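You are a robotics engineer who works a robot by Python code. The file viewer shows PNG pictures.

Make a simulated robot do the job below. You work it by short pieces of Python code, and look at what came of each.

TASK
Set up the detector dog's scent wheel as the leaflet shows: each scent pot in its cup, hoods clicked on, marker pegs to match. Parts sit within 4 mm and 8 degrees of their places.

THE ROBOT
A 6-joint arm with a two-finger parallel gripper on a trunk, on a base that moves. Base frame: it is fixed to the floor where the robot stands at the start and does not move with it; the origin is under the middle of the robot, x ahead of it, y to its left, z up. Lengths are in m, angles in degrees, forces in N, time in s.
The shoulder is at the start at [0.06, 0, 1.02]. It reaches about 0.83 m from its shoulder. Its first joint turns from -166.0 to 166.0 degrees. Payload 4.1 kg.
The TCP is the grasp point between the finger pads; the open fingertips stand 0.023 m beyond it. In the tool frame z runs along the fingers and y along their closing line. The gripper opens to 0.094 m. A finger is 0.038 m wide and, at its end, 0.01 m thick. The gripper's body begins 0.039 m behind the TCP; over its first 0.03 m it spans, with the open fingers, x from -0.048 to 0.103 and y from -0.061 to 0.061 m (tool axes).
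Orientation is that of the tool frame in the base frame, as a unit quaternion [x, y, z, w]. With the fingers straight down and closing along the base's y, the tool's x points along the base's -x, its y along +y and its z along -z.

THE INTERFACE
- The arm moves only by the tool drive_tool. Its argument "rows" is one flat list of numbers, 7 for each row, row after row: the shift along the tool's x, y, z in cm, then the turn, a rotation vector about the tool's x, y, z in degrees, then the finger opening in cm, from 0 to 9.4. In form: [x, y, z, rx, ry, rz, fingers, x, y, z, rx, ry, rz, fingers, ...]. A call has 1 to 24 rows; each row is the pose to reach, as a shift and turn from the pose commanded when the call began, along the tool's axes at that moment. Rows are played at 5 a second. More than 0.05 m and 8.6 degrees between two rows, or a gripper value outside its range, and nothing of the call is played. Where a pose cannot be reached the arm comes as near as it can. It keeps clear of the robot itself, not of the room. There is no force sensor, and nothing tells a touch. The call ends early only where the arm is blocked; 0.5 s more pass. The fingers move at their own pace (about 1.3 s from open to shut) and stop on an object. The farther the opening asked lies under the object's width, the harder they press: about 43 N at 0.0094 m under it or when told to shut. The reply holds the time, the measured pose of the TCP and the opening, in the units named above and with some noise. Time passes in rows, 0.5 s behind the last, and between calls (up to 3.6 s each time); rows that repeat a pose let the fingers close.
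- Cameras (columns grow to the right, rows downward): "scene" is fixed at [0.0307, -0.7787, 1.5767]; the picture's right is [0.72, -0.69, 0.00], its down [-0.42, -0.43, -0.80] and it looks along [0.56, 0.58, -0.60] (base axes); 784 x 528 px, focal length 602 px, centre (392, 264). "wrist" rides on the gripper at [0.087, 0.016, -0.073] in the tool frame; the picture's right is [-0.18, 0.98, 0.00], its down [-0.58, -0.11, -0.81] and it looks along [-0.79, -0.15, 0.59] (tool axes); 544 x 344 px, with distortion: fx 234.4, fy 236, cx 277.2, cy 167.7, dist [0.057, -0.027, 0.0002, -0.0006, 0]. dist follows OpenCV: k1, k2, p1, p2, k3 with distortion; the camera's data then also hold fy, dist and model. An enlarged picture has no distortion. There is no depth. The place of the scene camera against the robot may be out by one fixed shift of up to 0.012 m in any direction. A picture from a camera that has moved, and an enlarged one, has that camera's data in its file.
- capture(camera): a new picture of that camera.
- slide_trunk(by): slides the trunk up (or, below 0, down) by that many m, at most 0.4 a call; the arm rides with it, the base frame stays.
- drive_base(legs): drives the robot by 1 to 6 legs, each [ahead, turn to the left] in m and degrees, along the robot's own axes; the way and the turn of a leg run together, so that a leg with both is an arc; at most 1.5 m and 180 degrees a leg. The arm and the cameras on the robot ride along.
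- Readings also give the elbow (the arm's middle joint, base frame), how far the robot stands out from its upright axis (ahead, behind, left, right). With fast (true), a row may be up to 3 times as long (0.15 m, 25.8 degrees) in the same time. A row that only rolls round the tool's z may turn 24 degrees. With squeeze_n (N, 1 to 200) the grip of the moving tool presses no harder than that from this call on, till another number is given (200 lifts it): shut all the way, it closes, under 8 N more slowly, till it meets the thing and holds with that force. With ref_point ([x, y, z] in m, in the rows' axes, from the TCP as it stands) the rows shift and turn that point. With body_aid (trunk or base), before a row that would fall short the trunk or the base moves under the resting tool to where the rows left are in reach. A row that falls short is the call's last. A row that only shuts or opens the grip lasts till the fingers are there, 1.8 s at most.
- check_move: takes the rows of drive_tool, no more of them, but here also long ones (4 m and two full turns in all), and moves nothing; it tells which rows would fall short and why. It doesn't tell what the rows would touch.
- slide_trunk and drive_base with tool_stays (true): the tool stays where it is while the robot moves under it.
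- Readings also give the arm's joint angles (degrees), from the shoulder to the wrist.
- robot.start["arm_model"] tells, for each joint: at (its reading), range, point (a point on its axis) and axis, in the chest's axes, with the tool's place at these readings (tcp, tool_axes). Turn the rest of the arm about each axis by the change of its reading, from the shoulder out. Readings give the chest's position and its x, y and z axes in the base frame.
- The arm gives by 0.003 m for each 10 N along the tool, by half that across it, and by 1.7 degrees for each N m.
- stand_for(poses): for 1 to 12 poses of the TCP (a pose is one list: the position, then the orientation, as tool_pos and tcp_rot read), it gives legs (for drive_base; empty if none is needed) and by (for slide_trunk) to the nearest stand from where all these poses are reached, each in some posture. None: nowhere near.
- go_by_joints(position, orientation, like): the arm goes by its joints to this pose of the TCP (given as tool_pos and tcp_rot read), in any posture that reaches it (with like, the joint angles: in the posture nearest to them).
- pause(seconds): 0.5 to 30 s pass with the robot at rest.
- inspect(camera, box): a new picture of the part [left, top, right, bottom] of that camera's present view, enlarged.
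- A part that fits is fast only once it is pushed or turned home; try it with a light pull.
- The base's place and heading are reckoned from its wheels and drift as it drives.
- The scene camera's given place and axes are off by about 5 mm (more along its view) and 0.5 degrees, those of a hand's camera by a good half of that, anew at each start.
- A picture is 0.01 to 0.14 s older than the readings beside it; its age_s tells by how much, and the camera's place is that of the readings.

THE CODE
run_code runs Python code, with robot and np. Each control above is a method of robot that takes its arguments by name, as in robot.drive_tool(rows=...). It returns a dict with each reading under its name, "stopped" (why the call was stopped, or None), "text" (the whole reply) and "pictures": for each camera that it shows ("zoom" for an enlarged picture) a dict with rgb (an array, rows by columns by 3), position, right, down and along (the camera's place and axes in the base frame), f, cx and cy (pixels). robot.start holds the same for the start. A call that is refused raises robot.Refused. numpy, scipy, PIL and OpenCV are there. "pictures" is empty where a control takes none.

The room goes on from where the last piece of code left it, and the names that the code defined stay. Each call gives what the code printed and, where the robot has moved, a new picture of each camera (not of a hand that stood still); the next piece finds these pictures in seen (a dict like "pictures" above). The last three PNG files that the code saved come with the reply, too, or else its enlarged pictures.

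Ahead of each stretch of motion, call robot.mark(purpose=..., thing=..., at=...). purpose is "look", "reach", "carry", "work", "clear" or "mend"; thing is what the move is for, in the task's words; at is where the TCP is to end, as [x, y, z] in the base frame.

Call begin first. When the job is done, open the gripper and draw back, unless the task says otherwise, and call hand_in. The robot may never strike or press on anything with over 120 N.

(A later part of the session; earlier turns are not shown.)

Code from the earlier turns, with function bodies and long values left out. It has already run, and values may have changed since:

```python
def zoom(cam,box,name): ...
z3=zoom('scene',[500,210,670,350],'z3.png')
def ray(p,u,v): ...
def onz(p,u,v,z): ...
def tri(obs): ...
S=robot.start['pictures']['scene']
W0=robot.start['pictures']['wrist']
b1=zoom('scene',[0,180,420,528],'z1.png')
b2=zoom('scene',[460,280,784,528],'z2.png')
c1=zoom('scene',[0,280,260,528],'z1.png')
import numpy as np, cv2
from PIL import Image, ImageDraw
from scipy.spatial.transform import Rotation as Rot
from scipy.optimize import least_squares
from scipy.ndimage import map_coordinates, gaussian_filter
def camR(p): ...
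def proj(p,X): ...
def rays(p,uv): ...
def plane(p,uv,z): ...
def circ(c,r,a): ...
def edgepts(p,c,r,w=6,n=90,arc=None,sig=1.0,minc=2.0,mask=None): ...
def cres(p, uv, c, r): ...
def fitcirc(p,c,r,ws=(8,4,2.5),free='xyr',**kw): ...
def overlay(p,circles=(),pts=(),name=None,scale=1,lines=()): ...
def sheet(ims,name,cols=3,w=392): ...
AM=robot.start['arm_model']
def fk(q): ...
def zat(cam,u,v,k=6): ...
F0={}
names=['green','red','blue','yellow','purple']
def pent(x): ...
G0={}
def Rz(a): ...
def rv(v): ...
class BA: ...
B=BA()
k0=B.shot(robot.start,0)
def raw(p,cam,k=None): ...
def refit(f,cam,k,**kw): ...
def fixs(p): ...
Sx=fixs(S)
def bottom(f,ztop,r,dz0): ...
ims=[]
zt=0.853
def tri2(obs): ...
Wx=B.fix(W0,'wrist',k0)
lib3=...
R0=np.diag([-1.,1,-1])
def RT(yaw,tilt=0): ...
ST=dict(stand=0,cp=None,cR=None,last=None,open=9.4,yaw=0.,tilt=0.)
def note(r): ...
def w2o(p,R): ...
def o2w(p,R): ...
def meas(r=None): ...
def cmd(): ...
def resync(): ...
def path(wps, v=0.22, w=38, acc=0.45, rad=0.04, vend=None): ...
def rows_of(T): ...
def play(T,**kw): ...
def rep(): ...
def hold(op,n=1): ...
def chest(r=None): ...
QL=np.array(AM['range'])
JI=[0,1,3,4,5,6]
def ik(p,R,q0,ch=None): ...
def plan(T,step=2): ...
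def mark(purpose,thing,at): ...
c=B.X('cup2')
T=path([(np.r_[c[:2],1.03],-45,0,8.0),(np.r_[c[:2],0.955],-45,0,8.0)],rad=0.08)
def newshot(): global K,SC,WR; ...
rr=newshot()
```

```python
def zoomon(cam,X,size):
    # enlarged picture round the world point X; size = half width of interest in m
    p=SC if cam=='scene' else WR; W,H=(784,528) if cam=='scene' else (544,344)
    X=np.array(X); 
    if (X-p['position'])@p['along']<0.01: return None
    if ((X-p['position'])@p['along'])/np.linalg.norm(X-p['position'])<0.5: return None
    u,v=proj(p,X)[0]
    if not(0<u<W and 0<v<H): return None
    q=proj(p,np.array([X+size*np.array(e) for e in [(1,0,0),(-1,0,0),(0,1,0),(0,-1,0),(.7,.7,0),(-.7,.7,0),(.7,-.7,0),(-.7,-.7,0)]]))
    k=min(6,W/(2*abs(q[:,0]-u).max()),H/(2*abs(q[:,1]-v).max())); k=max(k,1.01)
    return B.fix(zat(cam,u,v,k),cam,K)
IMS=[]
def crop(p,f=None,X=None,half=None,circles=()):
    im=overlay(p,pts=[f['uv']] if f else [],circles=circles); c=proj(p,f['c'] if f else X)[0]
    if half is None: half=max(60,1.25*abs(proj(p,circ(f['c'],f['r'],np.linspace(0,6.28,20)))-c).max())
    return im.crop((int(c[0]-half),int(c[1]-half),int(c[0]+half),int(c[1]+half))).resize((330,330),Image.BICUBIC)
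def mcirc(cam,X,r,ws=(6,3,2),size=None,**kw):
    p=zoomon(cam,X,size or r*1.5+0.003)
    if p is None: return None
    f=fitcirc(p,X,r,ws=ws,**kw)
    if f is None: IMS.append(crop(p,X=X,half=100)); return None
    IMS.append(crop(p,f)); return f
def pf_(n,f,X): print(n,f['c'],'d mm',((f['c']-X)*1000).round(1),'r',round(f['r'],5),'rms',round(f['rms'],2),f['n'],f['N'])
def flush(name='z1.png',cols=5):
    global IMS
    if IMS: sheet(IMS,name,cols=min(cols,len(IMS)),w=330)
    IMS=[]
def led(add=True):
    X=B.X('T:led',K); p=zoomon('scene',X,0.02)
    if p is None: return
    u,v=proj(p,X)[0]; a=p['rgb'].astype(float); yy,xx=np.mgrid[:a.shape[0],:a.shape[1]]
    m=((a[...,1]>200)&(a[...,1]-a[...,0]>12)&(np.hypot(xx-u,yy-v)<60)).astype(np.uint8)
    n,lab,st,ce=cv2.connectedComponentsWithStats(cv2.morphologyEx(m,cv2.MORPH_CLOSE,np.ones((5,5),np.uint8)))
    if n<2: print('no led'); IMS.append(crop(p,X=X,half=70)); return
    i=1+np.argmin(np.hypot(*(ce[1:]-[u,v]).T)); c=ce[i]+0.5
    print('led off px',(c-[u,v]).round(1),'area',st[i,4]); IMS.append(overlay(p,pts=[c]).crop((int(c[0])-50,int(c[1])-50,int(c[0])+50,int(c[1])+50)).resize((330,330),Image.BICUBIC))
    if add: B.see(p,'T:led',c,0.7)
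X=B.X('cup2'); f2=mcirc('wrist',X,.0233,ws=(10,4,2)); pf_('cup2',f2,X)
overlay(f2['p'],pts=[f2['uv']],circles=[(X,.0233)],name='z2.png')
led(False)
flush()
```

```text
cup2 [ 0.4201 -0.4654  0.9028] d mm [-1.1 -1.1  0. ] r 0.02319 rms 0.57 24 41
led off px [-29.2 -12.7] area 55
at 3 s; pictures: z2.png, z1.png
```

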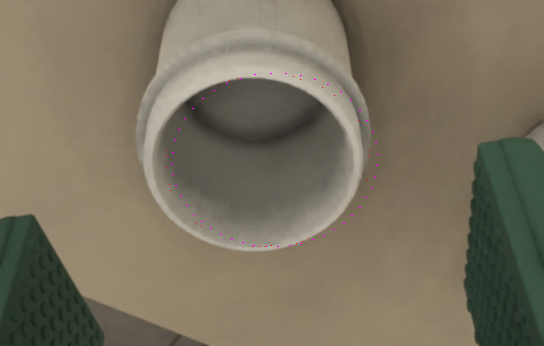

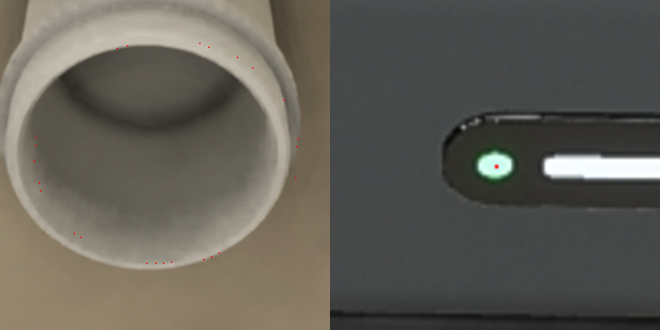

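```python
lib4=r'''
MOD=dict(cup=[(0,.0230,-85,85),(0,.0246,105,255)],
         sock=[(0,.0089,0,359)])
def arcs(p,c,model):
    az=np.degrees(np.arctan2(p['position'][1]-c[1],p['position'][0]-c[0]))
    return [(dz,r,(az+a0,az+a1)) for dz,r,a0,a1 in model]
def coarse(p,c,model,span,step):
    g=gaussian_filter(p['rgb'].astype(np.float32),(1.5,1.5,0)); gy,gx=np.gradient(g,axis=(0,1)); H,W=g.shape[:2]
    X=[];N=[]
    for dz,r,arc in arcs(p,c,model):
        a=np.radians(np.linspace(*arc,max(8,int((arc[1]-arc[0])/6)))); x=circ(c+[0,0,dz],r,a); t=proj(p,circ(c+[0,0,dz],r,a+1e-3))-proj(p,x); t/=np.linalg.norm(t,axis=1)[:,None]
        X.append(x);N.append(np.c_[t[:,1],-t[:,0]])
    X=np.vstack(X);N=np.vstack(N); o=np.arange(-span,span+1e-9,step); D=np.array([(a,b,0) for a in o for b in o])
    q=proj(p,(X[None]+D[:,None]).reshape(-1,3)).reshape(len(D),-1,2); iu=np.floor(q[...,0]).astype(int); iv=np.floor(q[...,1]).astype(int)
    ok=(iu>=0)&(iu<W)&(iv>=0)&(iv<H); iu=iu.clip(0,W-1); iv=iv.clip(0,H-1)
    sc=np.linalg.norm(gx[iv,iu]*N[None,:,0,None]+gy[iv,iu]*N[None,:,1,None],axis=2)*ok
    return c+D[np.argmax(np.sqrt(sc).sum(1))]
def fitmod(p,c,model,span=0.007,step=0.0004,ws=(3,2),free='xy',minc=0.8):
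    c=np.array(c,float); sc=1.0
    if span: c=coarse(p,c,model,span,step)
    for w in ws:
        E=[(dz,r,edgepts(p,c+[0,0,dz*sc],r*sc,w=w,n=max(8,int((arc[1]-arc[0])/4)),arc=arc,minc=minc)) for dz,r,arc in arcs(p,c,model)]
        E=[e for e in E if len(e[2])]
        if sum(len(e[2]) for e in E)<10: return None
        def un(x):
            cc=c.copy(); s_=sc
            for ch,v in zip(free,x):
                if ch=='s': s_=sc+v*0.02
                else: cc['xyz'.index(ch)]+=v*1e-3
            return cc,s_
        def res(x):
            cc,s_=un(x); return np.concatenate([cres(p,uv,cc+[0,0,dz*s_],r*s_) for dz,r,uv in E])
        s=least_squares(res,np.zeros(len(free)),loss='cauchy',f_scale=0.6); e=res(s.x); c,sc=un(s.x)
    ok=abs(e)<1.3; uv=np.vstack([x[2] for x in E])
    return dict(c=c,r=max(m[1] for m in model)*sc,s=sc,uv=uv[ok],rms=float(np.sqrt(np.mean(e[ok]**2))),n=int(ok.sum()),N=len(uv),p=p)
def mm(cam,X,model,size=None,label='',quiet=False,**kw):
    model=MOD[model] if isinstance(model,str) else model; X=np.array(X,float)
    p=zoomon(cam,X,size or max(m[1] for m in model)*1.3+0.008)
    if p is None: return None
    f=fitmod(p,X,model,**kw)
    if f is None: IMS.append(crop(p,X=X,half=100)); print(label,'no fit'); return None
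    IMS.append(crop(p,f))
    if not quiet: print(label,cam,f['c'],'d mm',((f['c']-X)*1000).round(1),'scale',round(f['s'],4),'rms',round(f['rms'],2),f['n'],f['N'])
    return f
'''
open('lib4.py','w').write(lib4); exec(lib4)
for n in ['cup1','cup2']:
    for r0 in [.0229,.0246]:
        f=fitcirc(fixs(F0[n]['p']),B.X(n),r0,ws=(3,2,1.5),sig=.7); print(n,f['c'],f['r'],f['rms'],f['n'])
f=mm('wrist',B.X('cup2'),'cup',free='xys',label='cup2'); B.seef(f,'cup2',1.0)
led(); 
B.solve(); B.show()
flush()
```

```text
cup1 [ 0.5279 -0.4344  0.9028] 0.02337619995397665 0.2654324495373831 87
cup1 [ 0.5288 -0.4345  0.9028] 0.02413103825558839 0.4181177815342962 58
cup2 [ 0.4212 -0.4644  0.9028] 0.023359649972826114 0.32634715379628526 85
cup2 [ 0.4212 -0.4644  0.9028] 0.02488020030393914 0.28510764776932834 86
cup2 wrist [ 0.4176 -0.4676  0.9028] d mm [-3.6 -3.3  0. ] scale 0.9916 rms 0.46 78 79
led off px [-29.2 -12.7] area 55
rms 0.27 bad []
sc_p [-0.0153  0.003   0.0082] +- [0.0012 0.0012 0.0011]
sc_r [0.0119 0.0064 0.0013] +- [0.0009 0.0016 0.0009]
wr_p [ 0.0075 -0.0003 -0.0035] +- [0.0005 0.0002 0.0007]
wr_r [-0.0034 -0.0052  0.0025] +- [0.0014 0.0016 0.0011]
wheel [0.5326 0.0624 0.1608 3.163  0.8995] +- [0.0007 0.0006 0.0003 0.0015 0.0009]
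screw [ 0.0264  0.0392  0.0215 -0.0479] +- [0.0004 0.0002 0.0001 0.0007]
pad [0.0186 0.0475 0.0231] +- [0.0002 0.0003 0.0005]
led [ 0.0089 -0.0522 -0.0766] +- [0.0006 0.0007 0.0008]
stand0 [ 0. -0.  0.] +- [0. 0. 0.]
hoodC [ 0.4746 -0.2362] +- [0.0006 0.0004]
z_hood [0.8856] +- [0.0009]
cup1 [ 0.5277 -0.4388] +- [0.0007 0.0006]
z_cup [0.9] +- [0.0009]
cup2 [ 0.4188 -0.4692] +- [0.0006 0.0005]
cup3 [0.8242 0.2621] +- [0.0018 0.0018]
cup5 [ 0.8265 -0.073 ] +- [0.0022 0.0013]
at 3 s; pictures: z1.png
```

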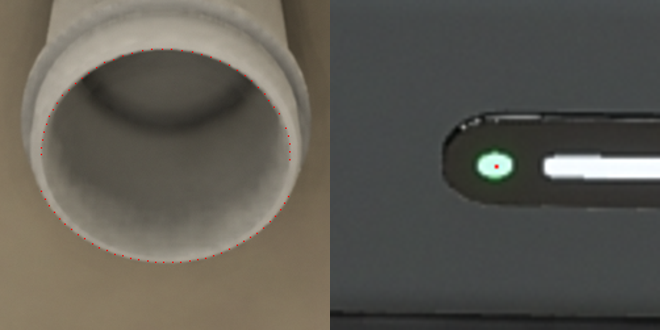

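```python
MOD['cup']=[(0,.0234,-85,85),(0,.0250,105,255)]
SC=B.fix(S,'scene',K)
X=plane(SC,(290,160),.9)[0]; f=mm('scene',X,'cup',label='cup4'); B.lm('cup4',f['c'],'z_cup'); B.seef(f,'cup4',1)
f=mm('scene',B.X('cup3'),'cup',label='cup3'); B.obs=[o for o in B.obs if not(o['n']=='cup3')]; B.seef(f,'cup3',1)
for n in ['cup3','cup5']:
    p=B.fix(G0[n],'wrist',k0); f=fitmod(p,B.X(n),MOD['cup'],free='xys'); print(n,f['c'],f['s']); IMS.append(crop(p,f))
    if n=='cup5': B.obs=[o for o in B.obs if not(o['n']=='cup5')]
    B.seef(f,n,1)
B.solve(); B.show('sc_p','wr_p','wheel','cup2','z_cup'); flush()
c=B.X('cup2')
play(path([(np.r_[c[:2],0.93],-45,0,7.8),(np.r_[c[:2],0.894],-45,0,7.2)],v=0.12))
r=play(hold(0),squeeze_n=18)
```

```text
cup4 scene [0.7946 0.3931 0.9   ] d mm [-2.8 -2.   0. ] scale 1.0 rms 0.29 79 79
cup3 scene [0.8234 0.2615 0.9   ] d mm [-0.8 -0.5  0. ] scale 1.0 rms 0.31 79 79
cup3 [0.8233 0.262  0.9   ] 1.007689839302142
cup5 [ 0.8257 -0.0726  0.9   ] 1.0064871309804482
rms 0.27 bad []
sc_p [-0.0153  0.0028  0.0081] +- [0.0012 0.0012 0.0011]
wr_p [ 0.0076 -0.0003 -0.0035] +- [0.0005 0.0002 0.0007]
wheel [0.5325 0.0624 0.1608 3.163  0.8996] +- [0.0007 0.0006 0.0003 0.0015 0.0009]
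cup2 [ 0.4188 -0.4691] +- [0.0006 0.0005]
z_cup [0.9] +- [0.0009]
t 4.6 tcp [ 0.4204 -0.4686  0.8938] err mm [ 1.6  0.5 -0.2] rot [-0.02  0.26  0.08] open 0.0722 q [52.6, 52.8, 0.0, 61.9, -0.2, 65.4, -7.6] chest z 1.0197
t 6.3 tcp [ 0.4203 -0.4688  0.8935] err mm [ 1.5  0.3 -0.5] rot [-0.02  0.26  0.08] open 0.0543 q [52.6, 52.9, 0.0, 61.9, -0.2, 65.4, -7.6] chest z 1.0197
at 6 s; pictures: scene, wrist, z1.png
```

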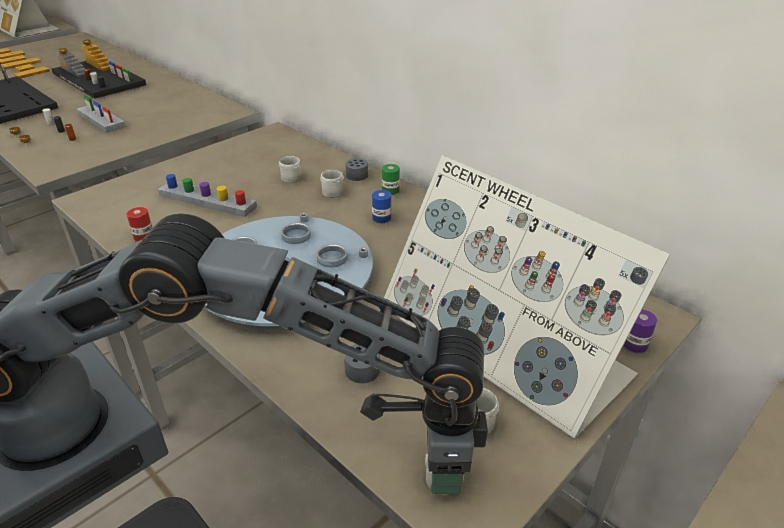

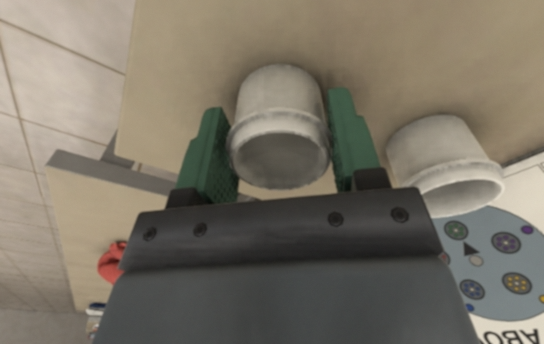

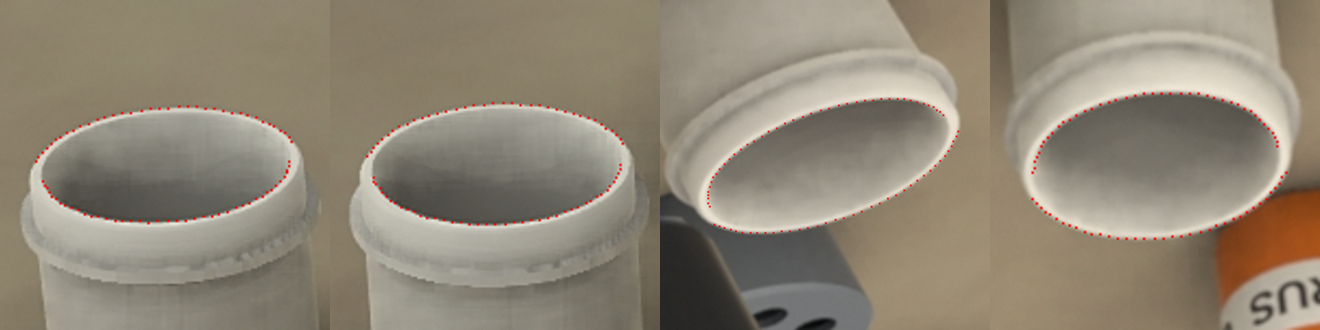

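```python
newshot(); 
MOD['cupfull']=[(0,.0234,-75,75),(0,.0250,125,235),(-.05,.0255,-50,50)]
f=mm('wrist',B.X('cup2'),'cup',free='xy',label='rim',span=.003)
f=mm('wrist',B.X('cup2'),'cup',free='xyz',label='rim',span=.003)
g=mm('wrist',B.X('cup2')-[0,0,.05],[(0,.0255,-60,60)],free='xy',label='foot',span=.003)
tp,tR=meas(); print('in tool',tR.T@(f['c']-tp),tR.T@(g['c']-tp))
led()
def ringX(n,R=None):
    w=B.par['wheel']; a=w[3]+names.index(n)*2*np.pi/5; R=R or RR; return np.array([w[0]+R*np.cos(a),w[1]+R*np.sin(a),w[4]])
RR=0.098
for n in names:
    p=fixs(F0['ring_'+n]['p']); X=ringX(n); az=np.degrees(np.arctan2(*(p['position']-X)[1::-1]))
    a=fitcirc(p,X,.0300,ws=(3,2,1.5),sig=.7,arc=(az-100,az+100)); 
    b=fitcirc(p,X,.0283,ws=(2,1.5),sig=.7); 
    c=fitcirc(p,b['c']-[0,0,.014],.0300,ws=(5,3,2),free='zr',arc=(az-80,az+80))
    print(n,((a['c']-X)*1e3).round(1),round(a['r'],4),((b['c']-X)*1e3).round(1),round(b['r'],4),b['n'],c['c'][2].round(4),round(c['r'],4))
    IMS.append(crop(p,b))
flush()
```

```text
rim wrist [ 0.4174 -0.47    0.9   ] d mm [-1.4 -0.8  0. ] scale 1.0 rms 0.44 70 77
rim wrist [ 0.4173 -0.4698  0.9001] d mm [-1.5 -0.7  0.1] scale 1.0 rms 0.42 72 76
foot wrist [ 0.4178 -0.4706  0.85  ] d mm [-1.  -1.4  0. ] scale 1.0 rms 0.47 29 29
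in tool [ 0.0014 -0.0029 -0.0066] [ 0.0004 -0.0029  0.0435]
led off px [ 0.6 -2.6] area 49
green [0.2 0.1 0. ] 0.0304 [0.2 0.1 0. ] 0.0279 89 0.8856 0.0305
red [0.  0.1 0. ] 0.0304 [0.1 0.1 0. ] 0.0279 88 0.8856 0.0305
blue [-0.2  0.   0. ] 0.0304 [-0.1  0.1  0. ] 0.0279 89 0.8857 0.0305
yellow [-0.2 -0.2  0. ] 0.0304 [-0.1 -0.   0. ] 0.0279 86 0.8856 0.0304
purple [ 0.1 -0.1  0. ] 0.0304 [ 0.1 -0.   0. ] 0.0279 87 0.8856 0.0305
at 6 s; pictures: z1.png
```

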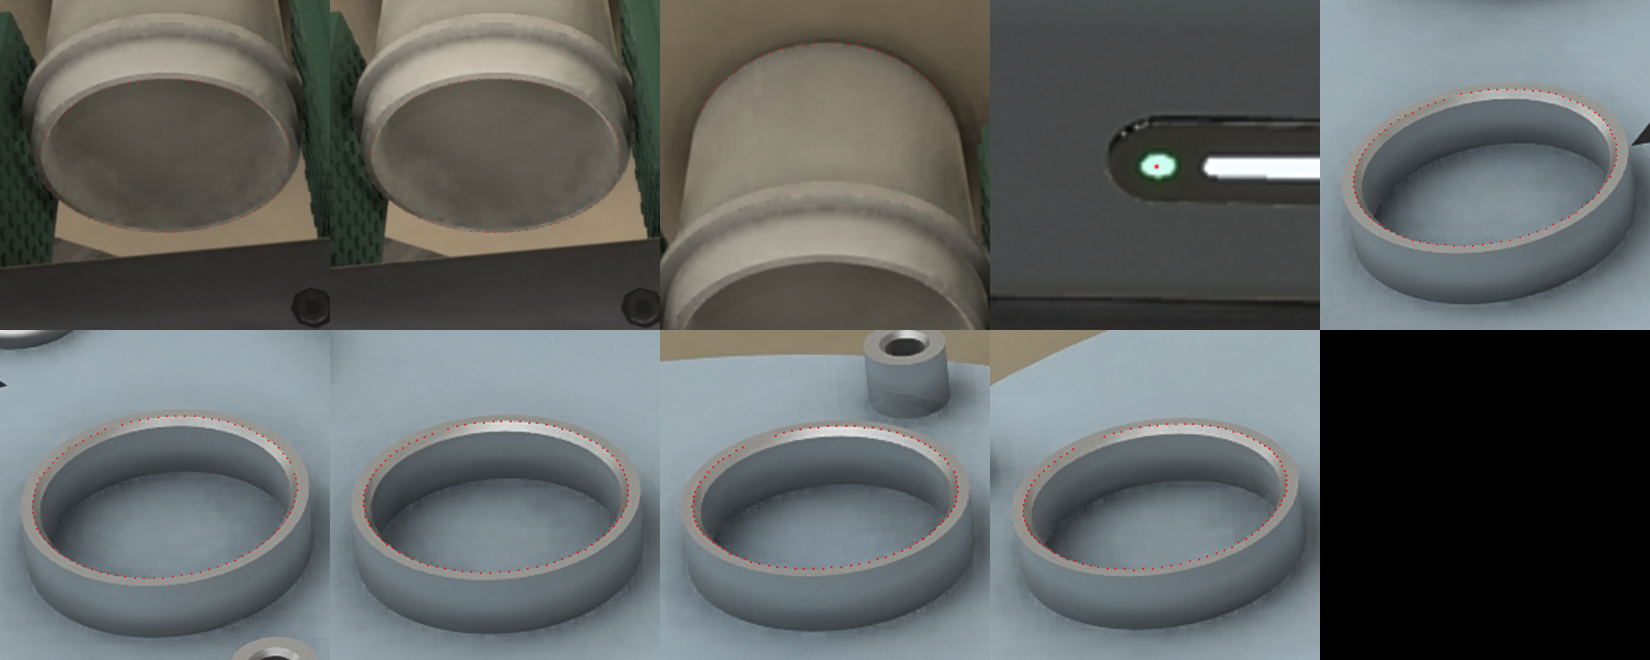

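```python
def tool2w(x):
    R,t=B.shotT(K); sh=B.shots[K]; return (np.atleast_2d(x)@sh['R'].T+sh['p'])@R.T+t
ims=[]
for sgn in (-1,1):
    X=tool2w([.0186,sgn*.0275,.023])[0]; p=zoomon('wrist',X,.008)
    L=[tool2w([[.0186,sgn*.0275,-.03],[.0186,sgn*.0275,.023],[-.0186,sgn*.0275,.023]])]
    ims.append(overlay(p,lines=L))
p=zoomon('wrist',tool2w([0,0,0.0])[0],.045); ims.append(overlay(p))
p=zoomon('scene',tool2w([0,0,0.0])[0],.05); ims.append(overlay(p,lines=[tool2w([[.0186,-.0375,-.03],[.0186,-.0375,.023],[-.0186,-.0375,.023],[-.0186,-.0375,-.03]])]))
sheet(ims,'z1.png',cols=2,w=700)
```

```text
at 6 s; pictures: z1.png
```

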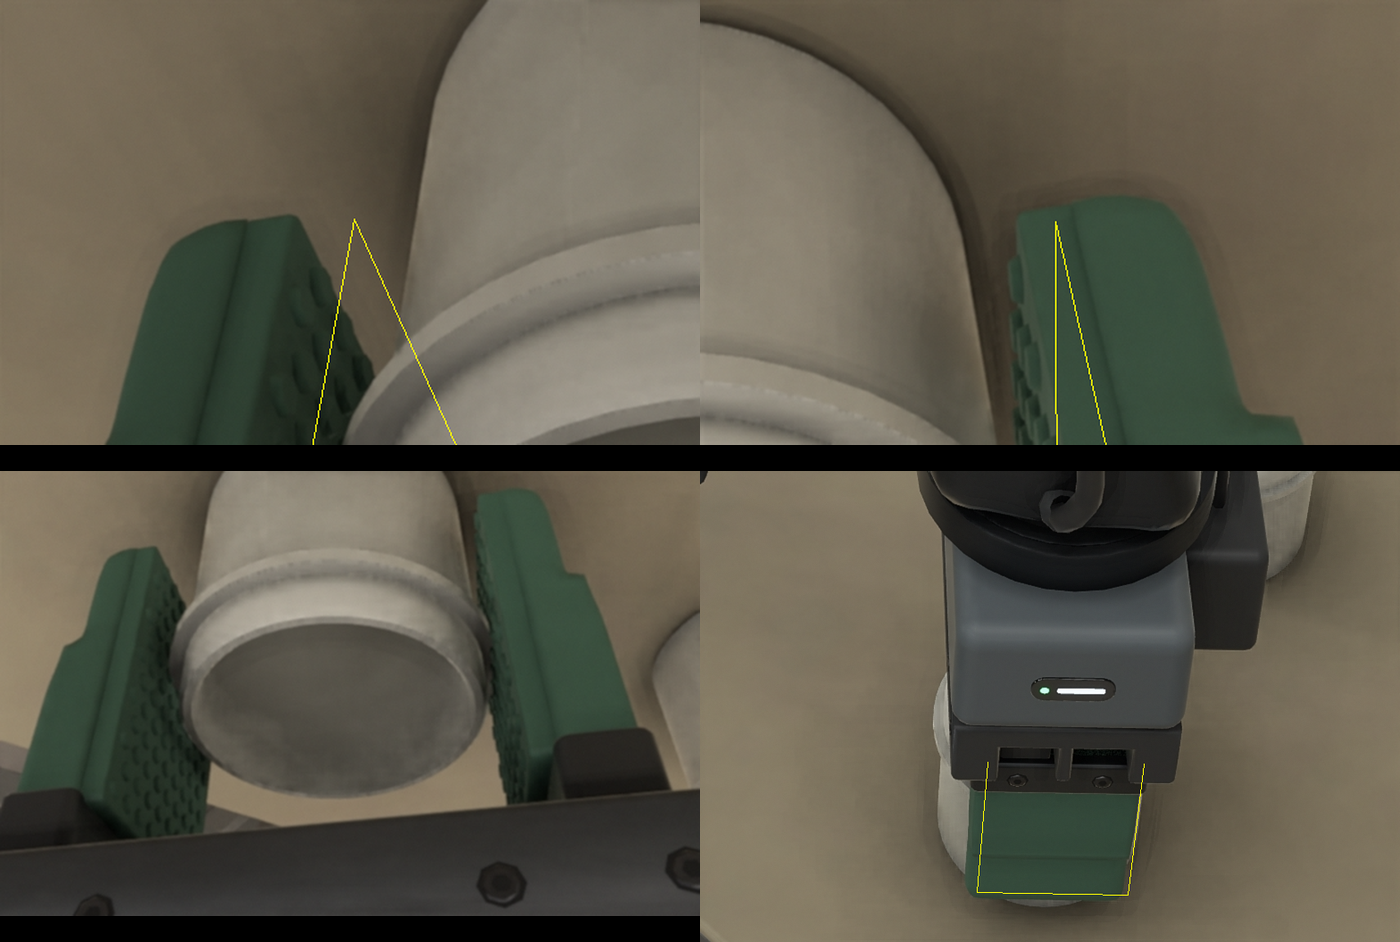

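```python
_X=BA.X
def X2(s,n,k=None,P=None):
    if n.startswith('ring_'):
        w=(P or s.par)['wheel']; a=w[3]+names.index(n[5:])*2*np.pi/5; R=w[2]*0.098/0.1608; return np.array([w[0]+R*np.cos(a),w[1]+R*np.sin(a),w[4]])
    return _X(s,n,k,P)
BA.X=X2
off=np.array([0.001,-0.0029,0.0435])   # cup foot in the tool frame
def aim(target,off,yaw,tilt=0): return np.array(target)-RT(yaw,tilt)@off
tg=B.X('ring_green'); end=aim(tg-[0,0,.014],off,0)
mark('carry','cup',end)
p0=cmd()[0]
T=path([(np.r_[p0[:2],1.0],-45,0,0),(np.r_[end[:2],1.01],0,0,0),(end+[0,0,.026],0,0,0)],rad=0.06)
r=play(T)
newshot()
```

```text
t 10.4 tcp [0.4362 0.062  0.9547] err mm [ 0.6 -1.2 -0.4] rot [-0.11  0.11  0.  ] open 0.0542 q [-9.4, 11.6, 0.0, 117.9, -0.1, 50.5, 9.5] chest z 1.0197
at 10 s; pictures: scene, wrist
```

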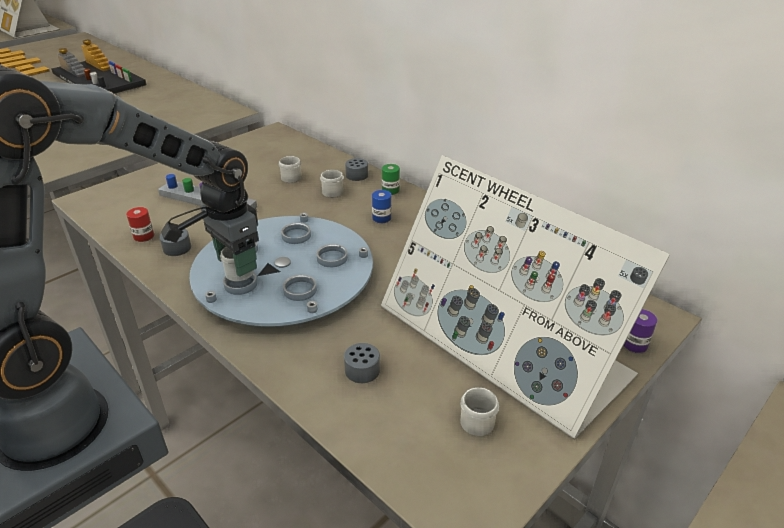

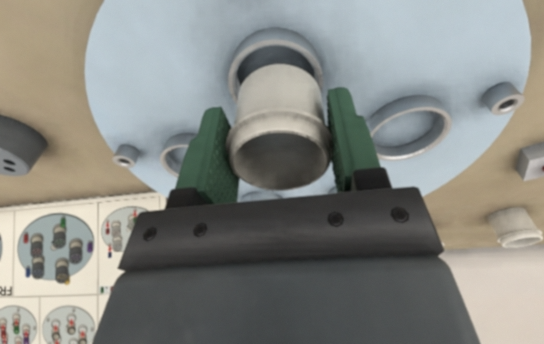

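```python
MOD['ring']=[(0,.0279,-90,90),(0,.0304,-90,90)]
MOD['ringfull']=[(0,.0279,0,359),(0,.0304,0,359)]
MOD['sock']=[(0,.009,0,359)]
for n in ['red','purple']:
    f=mm('wrist',B.X('sock_'+n),'sock',label=n,free='xys',span=.004); B.seef(f,'sock_'+n,.5)
f=mm('wrist',B.X('ring_green'),'ring',label='ring',span=.003); fr=f
f=mm('wrist',B.X('ring_purple'),'ringfull',label='ringP',span=.003,free='xys')
Xc=tool2w(off)[0]
f=mm('wrist',Xc+[0,0,.05],'cup',free='xyz',label='rim',span=.003)
g=mm('wrist',np.r_[Xc[:2],f['c'][2]-.05],[(0,.0255,-60,60)],free='xy',label='foot',span=.003)
h=mm('scene',g['c'],[(0,.0255,-85,85)],free='xy',label='foot',span=.003)
led(); flush()
B.seef(fr,'ring_green',1.0)
B.solve(); B.show('sc_p','sc_r','wr_p','wr_r','wheel','led','z_cup','pad')
```

```text
red wrist [ 0.486  -0.0933  0.8996] d mm [-0.1 -1.8  0. ] scale 1.0036 rms 0.26 88 88
purple wrist [0.4778 0.2129 0.8996] d mm [-1.8 -1.3  0. ] scale 0.9939 rms 0.21 89 89
ring wrist [0.4336 0.0593 0.8996] d mm [-1.  -1.1  0. ] scale 1.0 rms 0.37 65 66
ringP wrist [0.4988 0.1538 0.8996] d mm [-1.4 -1.1  0. ] scale 0.9995 rms 0.32 150 157
rim wrist [0.4352 0.0617 0.9611] d mm [ 0.1  2.7 -0.1] scale 1.0 rms 0.38 69 75
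foot wrist [0.4363 0.0615 0.9111] d mm [1.1 2.5 0. ] scale 1.0 rms 0.51 30 30
foot scene [0.4374 0.062  0.9111] d mm [1.2 0.5 0. ] scale 1.0 rms 0.37 40 42
led off px [-0.3 -4.2] area 34
rms 0.45 bad []
sc_p [-0.0141  0.0029  0.0079] +- [0.001  0.0009 0.001 ]
sc_r [0.0115 0.0052 0.0003] +- [0.0008 0.0011 0.0008]
wr_p [ 0.0071 -0.0005 -0.0033] +- [0.0004 0.0001 0.0007]
wr_r [-0.0025 -0.0044  0.0033] +- [0.0013 0.0013 0.0009]
wheel [0.5317 0.0619 0.1605 3.1648 0.8997] +- [0.0006 0.0004 0.0002 0.0011 0.0007]
led [ 0.0086 -0.0513 -0.0762] +- [0.0006 0.0006 0.0008]
z_cup [0.9] +- [0.0008]
pad [0.0185 0.0474 0.0231] +- [0.0002 0.0003 0.0005]
at 10 s; pictures: z1.png
```

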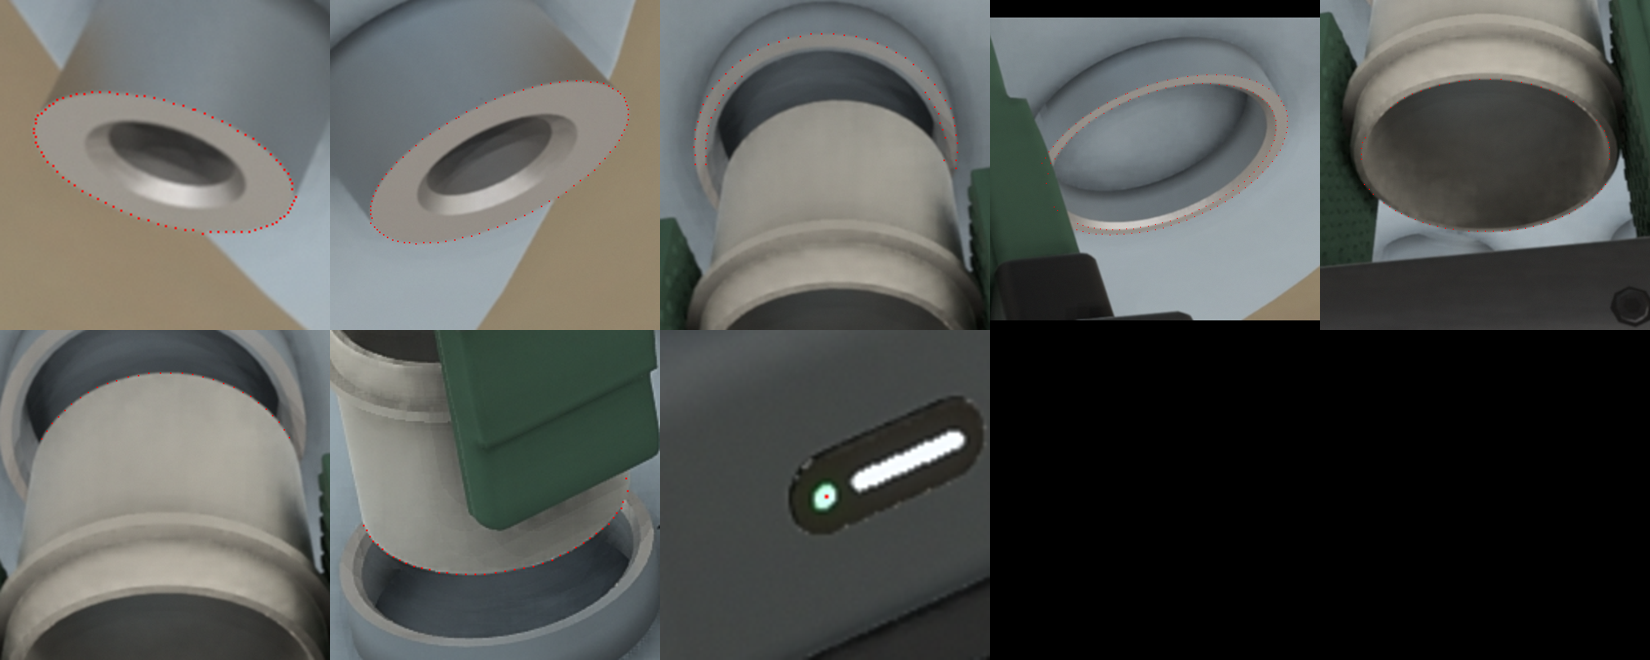

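```python
p0=cmd()[0]; d=np.array([-.0027,-.002,0])
T=path([(p0+d-[0,0,.005],0,0,0),(p0+d-[0,0,.0275],0,0,0)],v=0.035,rad=0.003)
r=play(T)
newshot()
f=mm('wrist',B.X('ring_green')+[0,0,.036],'cup',free='xyz',label='rim',span=.003)
p=zoomon('scene',B.X('ring_green')+[0,0,.02],.05); overlay(p,name='z2.png')
flush()
```

```text
t 11.7 tcp [0.4333 0.0612 0.9295] err mm [ 0.4 -0.   1.9] rot [-0.11 -0.23  0.  ] open 0.0542 q [-9.3, 13.8, 0.0, 120.0, -0.2, 46.0, 9.4] chest z 1.0199
rim wrist [0.4316 0.0596 0.9354] d mm [-2.2 -0.1 -0.3] scale 1.0 rms 0.42 72 77
at 12 s; pictures: scene, wrist, z2.png, z1.png
```

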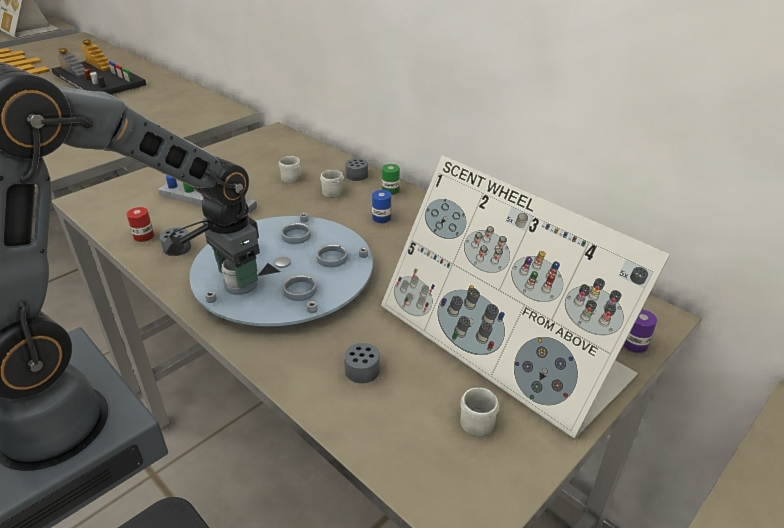

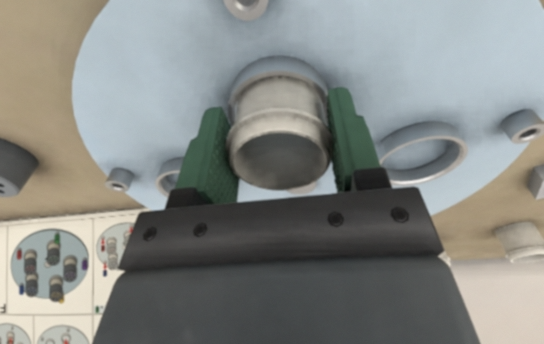

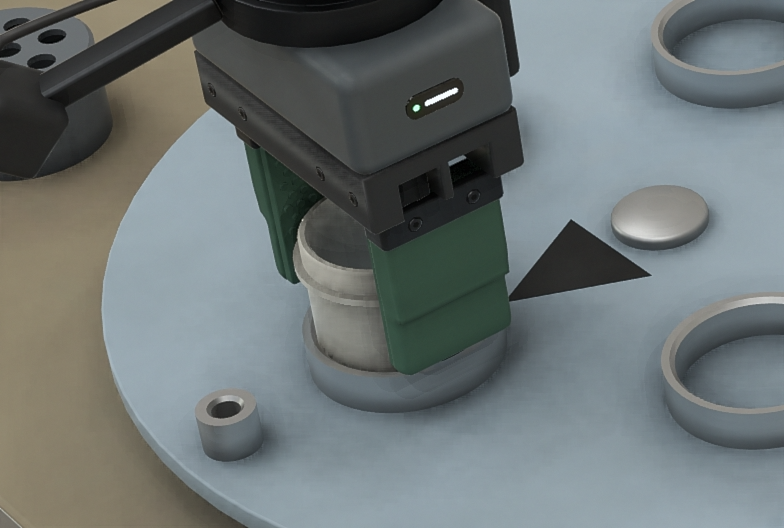

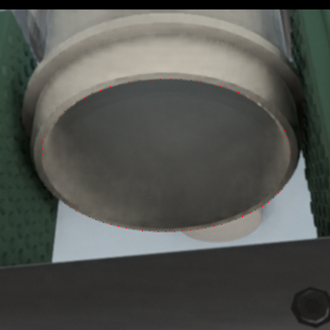

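```python
mark('clear','cup',cmd()[0]+[0,0,.135])
play(hold(7.6))
r=note(robot.slide_trunk(by=0.135)); print(r['text'])
print('old cmd',ST['cp']); resync()
c=B.X('cup1')
T=path([(np.r_[c[:2],1.02],-35,0,7.8),(np.r_[c[:2],0.95],-35,0,7.8)],rad=0.08)
plan(T,4)
```

```text
t 12.4 tcp [0.4318 0.0606 0.928 ] err mm [-1.1 -0.6  0.4] rot [-0.11 -0.11  0.  ] open 0.0761 q [-9.3, 14.1, 0.0, 120.3, -0.3, 45.6, 9.5] chest z 1.0197
t: 14.6
tool_pos: [0.4324, 0.0615, 1.0634]
tcp_rot: [0.0, 1.0, -0.001, 0.002]
opening: 0.0761
joint angles: [-9.3, 13.9, 0.0, 120.1, -0.3, 45.9, 9.5]
elbow: [0.1698, 0.0191, 1.4496]
trunk travel left (down, up): [-0.585, 0.005]
robot x, y, heading: [-0.0004, 0.0, 0.1]
stands out: [0.482, 0.255, 0.274, 0.268]
chest position: [0.0005, -0.0004, 1.1535]
chest axes: [[1.0, 0.0, 0.0001], [0.0, 1.0, -0.0001], [-0.0001, 0.0001, 1.0]]
old cmd [0.4329 0.0612 0.9276]
0 [ 0.434  0.051  1.063 -0.723  0.     7.604] [ -8.  14.   0. 120.   0.  46.   9.] 0.0
4 [  0.463  -0.098   1.05  -11.196   0.      7.664] [ 14.  21.   0. 113.   0.  46.  -2.] 0.0
8 [  0.495  -0.264   1.035 -22.812   0.      7.73 ] [31. 37.  0. 90. -0. 54. -8.] 0.0
12 [  0.525  -0.424   1.004 -33.999   0.      7.794] [42. 65.  0. 44. -0. 71. -8.] 0.0
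15 [  0.528  -0.438   0.95  -35.      0.      7.8  ] [43. 74.  0. 35. -0. 71. -8.] 0.0
at 15 s; pictures: scene, wrist
```

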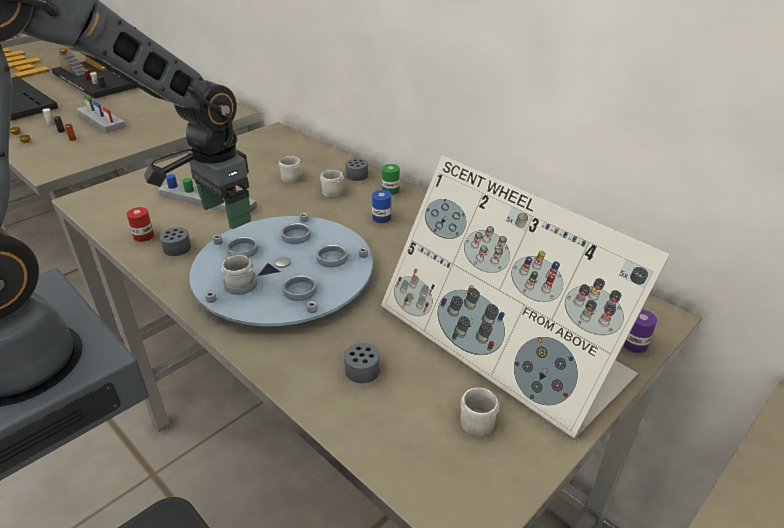

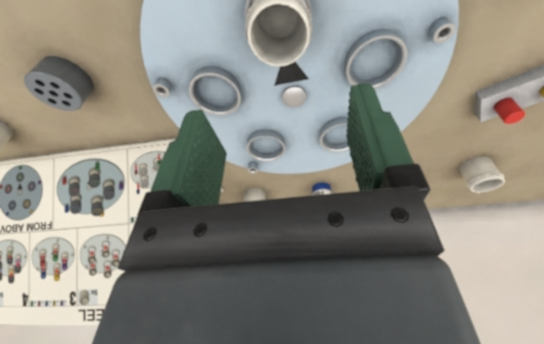

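```python
ST['cR']=R0.copy(); ST['cp']=np.array([0.4329,0.0612,1.0626])
newshot()
def socks(cam='wrist',ns=names,span=.004,add=True,sig=.5):
    for n in ns:
        f=mm(cam,B.X('sock_'+n),'sock',label=n,free='xys',span=span,size=.015)
        if f and add and f['n']>=70 and abs(f['s']-1)<.04 and f['rms']<.45: B.seef(f,'sock_'+n,sig)
        elif f: print('   not used')
socks(ns=['red','blue','purple'])
a=np.radians(np.arange(6)*60)
MOD['hole']=[(0,.0047,0,359)]
f=mm('wrist',B.X('hoodC'),'hole',label='hoodC',free='xys',span=.003); B.seef(f,'hoodC',.5)
f=mm('wrist',B.X('cup4'),'cup',label='cup4',free='xys',span=.005); B.seef(f,'cup4',1)
Xg=B.X('ring_green')+[0,0,.036]
f=mm('wrist',Xg,'cup',label='placed',free='xy',span=.003); f=mm('scene',Xg,'cup',label='placed',free='xy',span=.003)
socks('scene',ns=['red','blue'],add=False)
led(); flush()
B.solve(); B.show('sc_p','sc_r','wr_p','wr_r','wheel','led','z_cup','pad','cup1')
c2=zoom('scene',[0,280,260,528],'z2.png')
```

```text
red wrist [ 0.4829 -0.0919  0.8997] d mm [-2.8 -0.1  0. ] scale 0.9908 rms 0.22 85 87
blue wrist [ 0.659  -0.0295  0.8997] d mm [-4.7 -0.1  0. ] scale 0.9852 rms 0.2 88 89
purple wrist [0.4755 0.2114 0.8997] d mm [-3.  -1.9  0. ] scale 0.9868 rms 0.12 89 89
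hoodC wrist [ 0.4718 -0.2364  0.8856] d mm [-2.6 -0.1  0. ] scale 1.02 rms 0.12 89 89
cup4 wrist [0.7854 0.3869 0.9   ] d mm [-7.4 -5.6  0. ] scale 1.0155 rms 0.64 42 54
placed wrist [0.4316 0.0593 0.9357] d mm [-2.3 -0.3  0. ] scale 1.0 rms 0.47 79 79
placed scene [0.4337 0.0601 0.9357] d mm [-0.1  0.4  0. ] scale 1.0 rms 0.47 78 79
red scene [ 0.4856 -0.0919  0.8997] d mm [-0. -0.  0.] scale 0.994 rms 0.13 89 89
   not used
blue scene [ 0.6636 -0.0296  0.8997] d mm [-0.1 -0.2  0. ] scale 0.9928 rms 0.21 87 89
   not used
led off px [4.  3.2] area 38
rms 0.93 bad [('scene', 5, 'T:led', [-1.0, -6.9])]
sc_p [-0.0128  0.0025  0.0079] +- [0.001  0.0008 0.001 ]
sc_r [ 0.0109  0.0036 -0.0005] +- [0.0007 0.0011 0.0007]
wr_p [ 0.0074 -0.0005 -0.0032] +- [0.0004 0.0001 0.0007]
wr_r [-0.004  -0.0029  0.0027] +- [0.001  0.0012 0.0008]
wheel [0.5308 0.0618 0.1603 3.1667 0.8996] +- [0.0005 0.0003 0.0002 0.001  0.0007]
led [ 0.0083 -0.0506 -0.0755] +- [0.0005 0.0006 0.0008]
z_cup [0.9001] +- [0.0008]
pad [0.0185 0.0474 0.0231] +- [0.0002 0.0003 0.0005]
cup1 [ 0.5277 -0.4384] +- [0.0007 0.0005]
at 15 s; pictures: z1.png, z2.png
```

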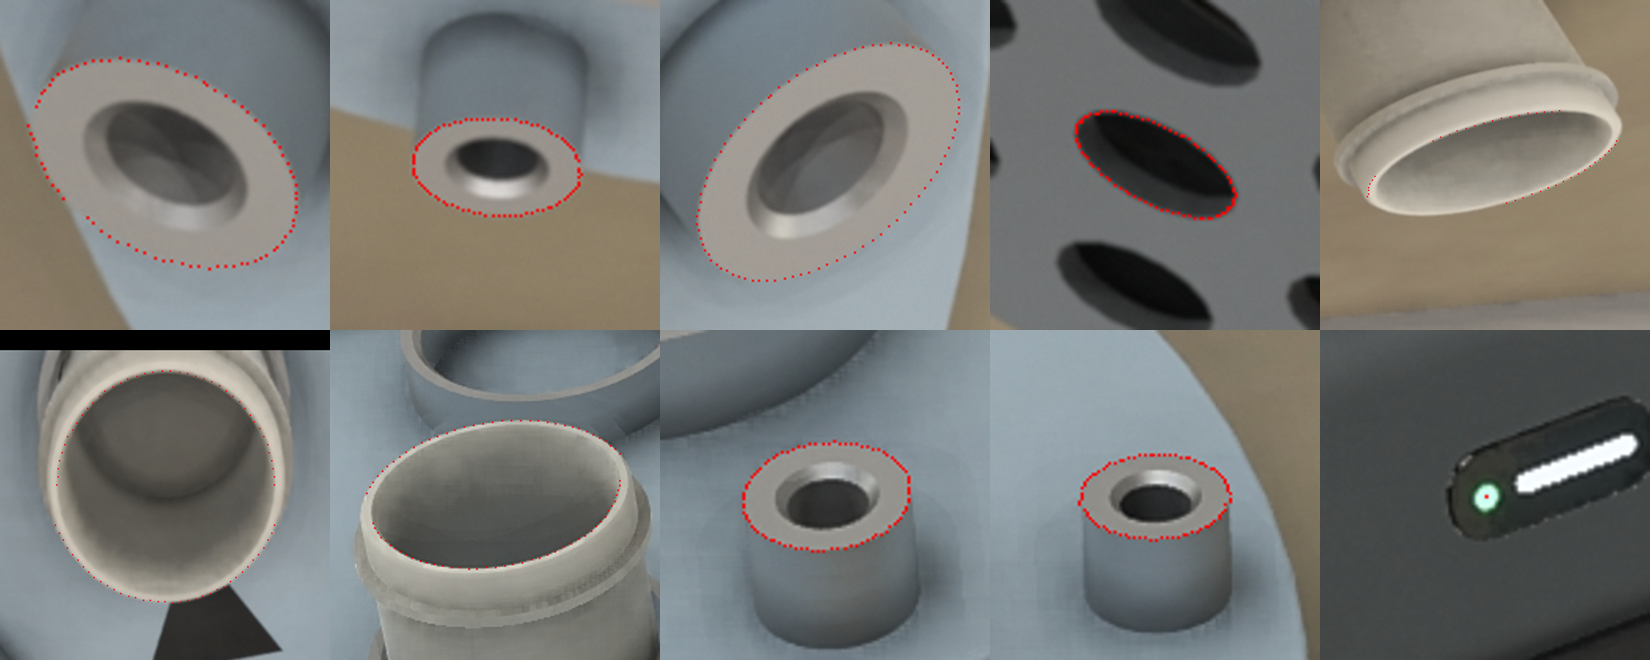

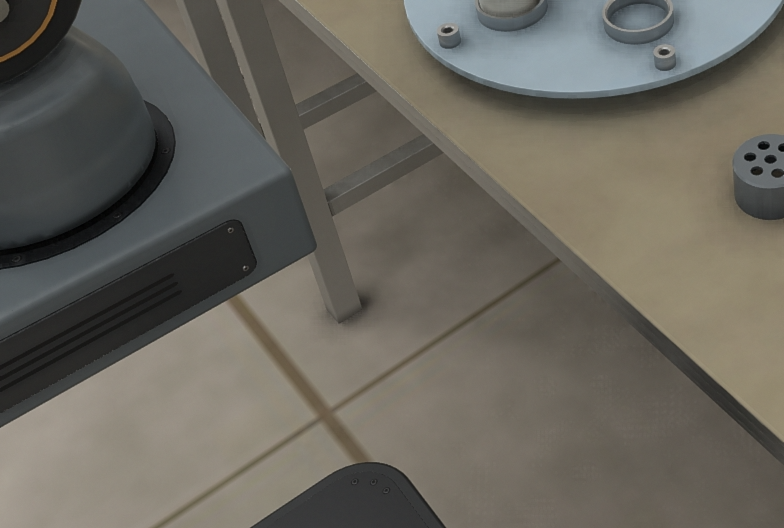

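```python
SHS=[.0009]*3+[.002]*3
for k in range(len(B.shots)): B.prior['shot%d'%k]=(np.zeros(6),np.array(SHS))
_shot=BA.shot
def shot2(s,r,stand):
    k=_shot(s,r,stand); s.prior['shot%d'%k]=(np.zeros(6),np.array(SHS)); return k
BA.shot=shot2
B.obs=[o for o in B.obs if not(o['n']=='cup4' and o['cam']=='wrist')]
B.solve(); B.show('sc_p','sc_r','wr_p','wr_r','wheel','led','z_cup','pad','cup1',*['shot%d'%k for k in range(len(B.shots))])
pa=fixs(c1); pb=fixs(c2); pb=dict(pb); pb['position']=pb['position']-[0,0,.1338]
print('top',tri2([(pa,(333,303)),(pb,(287,165))]),'bottom',tri2([(pa,(358,370)),(pb,(316,247))]),'screw',tri2([(pa,(284,361)),(pb,(230,230))]))
c=B.X('cup1')
mark('reach','cup',np.r_[c[:2],0.894])
r=play(path([(np.r_[c[:2],1.02],-35,0,7.8),(np.r_[c[:2],0.95],-35,0,7.8)],rad=0.08))
newshot()
f=mm('wrist',B.X('cup1'),'cup',label='cup1',free='xys',span=.006); led(); flush()
```

```text
rms 0.8 bad [('scene', 5, 'T:led', [-0.6, -6.2])]
sc_p [-0.0128  0.002   0.0071] +- [0.0015 0.0014 0.0014]
sc_r [ 0.0116  0.0033 -0.0004] +- [0.0008 0.0015 0.0011]
wr_p [ 0.0072 -0.0006 -0.0031] +- [0.0005 0.0002 0.0007]
wr_r [-0.0039 -0.0026  0.0026] +- [0.0015 0.0017 0.0011]
wheel [0.5309 0.0619 0.1604 3.1665 0.8994] +- [0.0008 0.0006 0.0003 0.0016 0.0009]
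led [ 0.0084 -0.0513 -0.0757] +- [0.0006 0.0008 0.0008]
z_cup [0.8995] +- [0.0009]
pad [0.0185 0.0473 0.0231] +- [0.0002 0.0003 0.0005]
cup1 [ 0.5279 -0.4383] +- [0.0009 0.0007]
shot0 [-0.001  -0.0007 -0.0004 -0.0011  0.0015  0.0005] +- [0.0005 0.0005 0.0005 0.001  0.0014 0.0012]
shot1 [ 0.0006  0.0002 -0.0004  0.0003 -0.0008 -0.    ] +- [0.0006 0.0006 0.0006 0.002  0.0019 0.002 ]
shot2 [ 0.0004  0.0001  0.0003 -0.0001  0.0002  0.    ] +- [0.0007 0.0007 0.0008 0.002  0.002  0.002 ]
shot3 [-0.0003  0.0005 -0.0002 -0.0002  0.0019 -0.0026] +- [0.0005 0.0006 0.0005 0.0011 0.0016 0.0013]
shot4 [0. 0. 0. 0. 0. 0.] +- [0.0009 0.0009 0.0009 0.002  0.002  0.002 ]
shot5 [ 0.0005 -0.0002  0.0007  0.0034 -0.0038  0.0009] +- [0.0005 0.0006 0.0005 0.0013 0.0014 0.0012]
top (array([ 0.1732, -0.1157,  0.8665]), [0.0006, 0.0006]) bottom (array([ 0.1752, -0.1097,  0.7832]), [0.0003, 0.0003]) screw (array([ 0.1312, -0.1082,  0.8329]), [0.0004, 0.0004])
t 18.2 tcp [ 0.5273 -0.4393  0.9496] err mm [-0.6 -1.  -0.4] rot [-0.18 -0.18 -0.17] open 0.0769 q [43.2, 74.3, 0.0, 34.7, 0.0, 70.8, -8.2] chest z 1.1536
cup1 wrist [ 0.5277 -0.4398  0.8995] d mm [-0.2 -1.4  0. ] scale 1.0053 rms 0.46 78 79
led off px [-2.2 -6.5] area 49
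at 18 s; pictures: scene, wrist, z1.png
```

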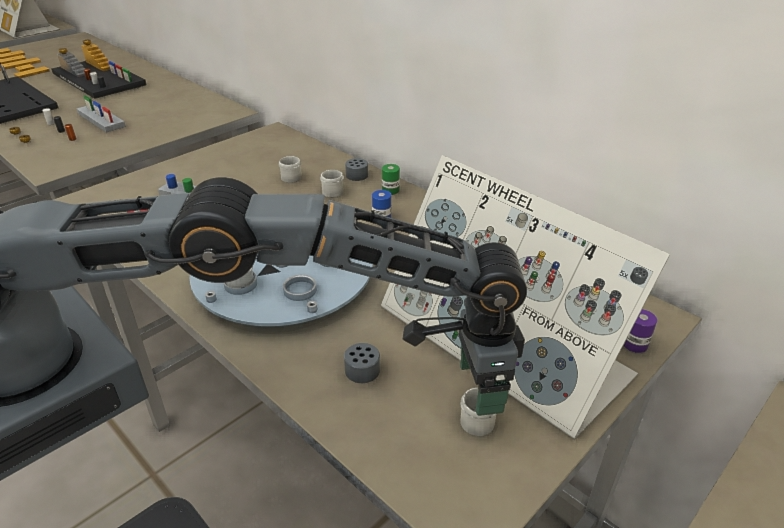

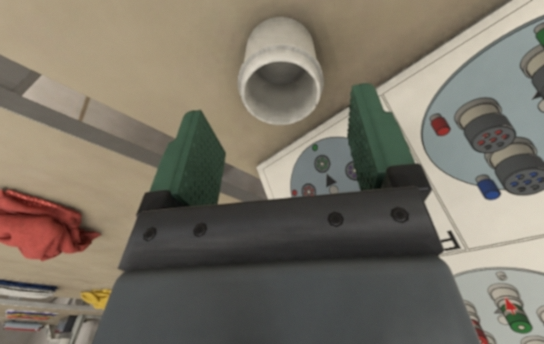

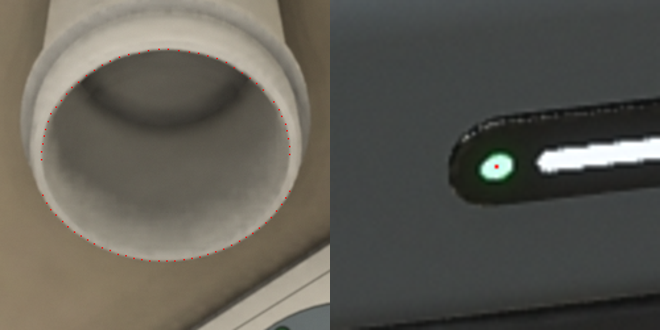

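```python
B.seef(f,'cup1',1)
c=f['c'][:2]*0.5+cmd()[0][:2]*0.5
play(path([(np.r_[c,0.8935],-35,0,7.0)],v=0.12))
play(hold(0),squeeze_n=18)
off=np.array([0.0,0,0.0435])
tg=B.X('ring_red'); end=aim(tg-[0,0,.014],off,0)
mark('carry','cup',end)
p0=cmd()[0]
T=path([(np.r_[p0[:2],0.99],-35,0,0),(np.r_[end[:2],1.01],0,0,0),(end+[0,0,.026],0,0,0)],rad=0.06)
r=play(T)
def cupalign(ring,scene=True):
    newshot()
    fr=mm('wrist',B.X('ring_'+ring),'ring',label='ring',span=.006)
    Xc=tool2w(off)[0]
    f=mm('wrist',Xc+[0,0,.05],'cup',free='xyz',label='rim',span=.004)
    g=mm('wrist',np.r_[f['c'][:2],f['c'][2]-.05],[(0,.0255,-60,60)],free='xy',label='foot',span=.003)
    d=fr['c']-g['c']; print('wrist says move',(d*1000).round(1))
    if scene:
        h=mm('scene',g['c'],[(0,.0255,-85,85)],free='xy',label='foot',span=.004)
        if h: print('scene says move',((B.X('ring_'+ring)-h['c'])*1000).round(1))
    flush(); return d
d=cupalign('red')
```

```text
t 19.5 tcp [ 0.5266 -0.438   0.894 ] err mm [-1.2  1.   0.5] rot [-0.18 -0.18 -0.17] open 0.0701 q [43.3, 81.9, 0.0, 29.7, 0.0, 68.3, -8.2] chest z 1.1536
t 20.9 tcp [ 0.5268 -0.4385  0.8942] err mm [-1.   0.5  0.7] rot [-0.18 -0.18 -0.17] open 0.053 q [43.3, 82.2, 0.0, 29.1, 0.0, 68.5, -8.2] chest z 1.1536
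t 24.3 tcp [ 0.5025 -0.0318  0.9549] err mm [-0.5 -0.  -0. ] rot [ 0.23  0.   -0.23] open 0.0528 q [4.3, 36.5, 0.0, 107.1, 0.3, 36.3, -4.3] chest z 1.1536
ring wrist [ 0.5019 -0.0322  0.8994] d mm [-1.2 -0.4  0. ] scale 1.0 rms 0.36 64 67
rim wrist [ 0.5014 -0.0337  0.9601] d mm [-1.1 -2.1 -1.3] scale 1.0 rms 0.45 71 78
foot wrist [ 0.5018 -0.0338  0.9101] d mm [ 0.4 -0.1  0. ] scale 1.0 rms 0.6 29 30
wrist says move [  0.1   1.6 -10.7]
foot scene [ 0.5035 -0.0317  0.9101] d mm [1.7 2.1 0. ] scale 1.0 rms 0.41 39 41
scene says move [ -0.5  -0.1 -10.7]
at 24 s; pictures: scene, wrist, z1.png
```

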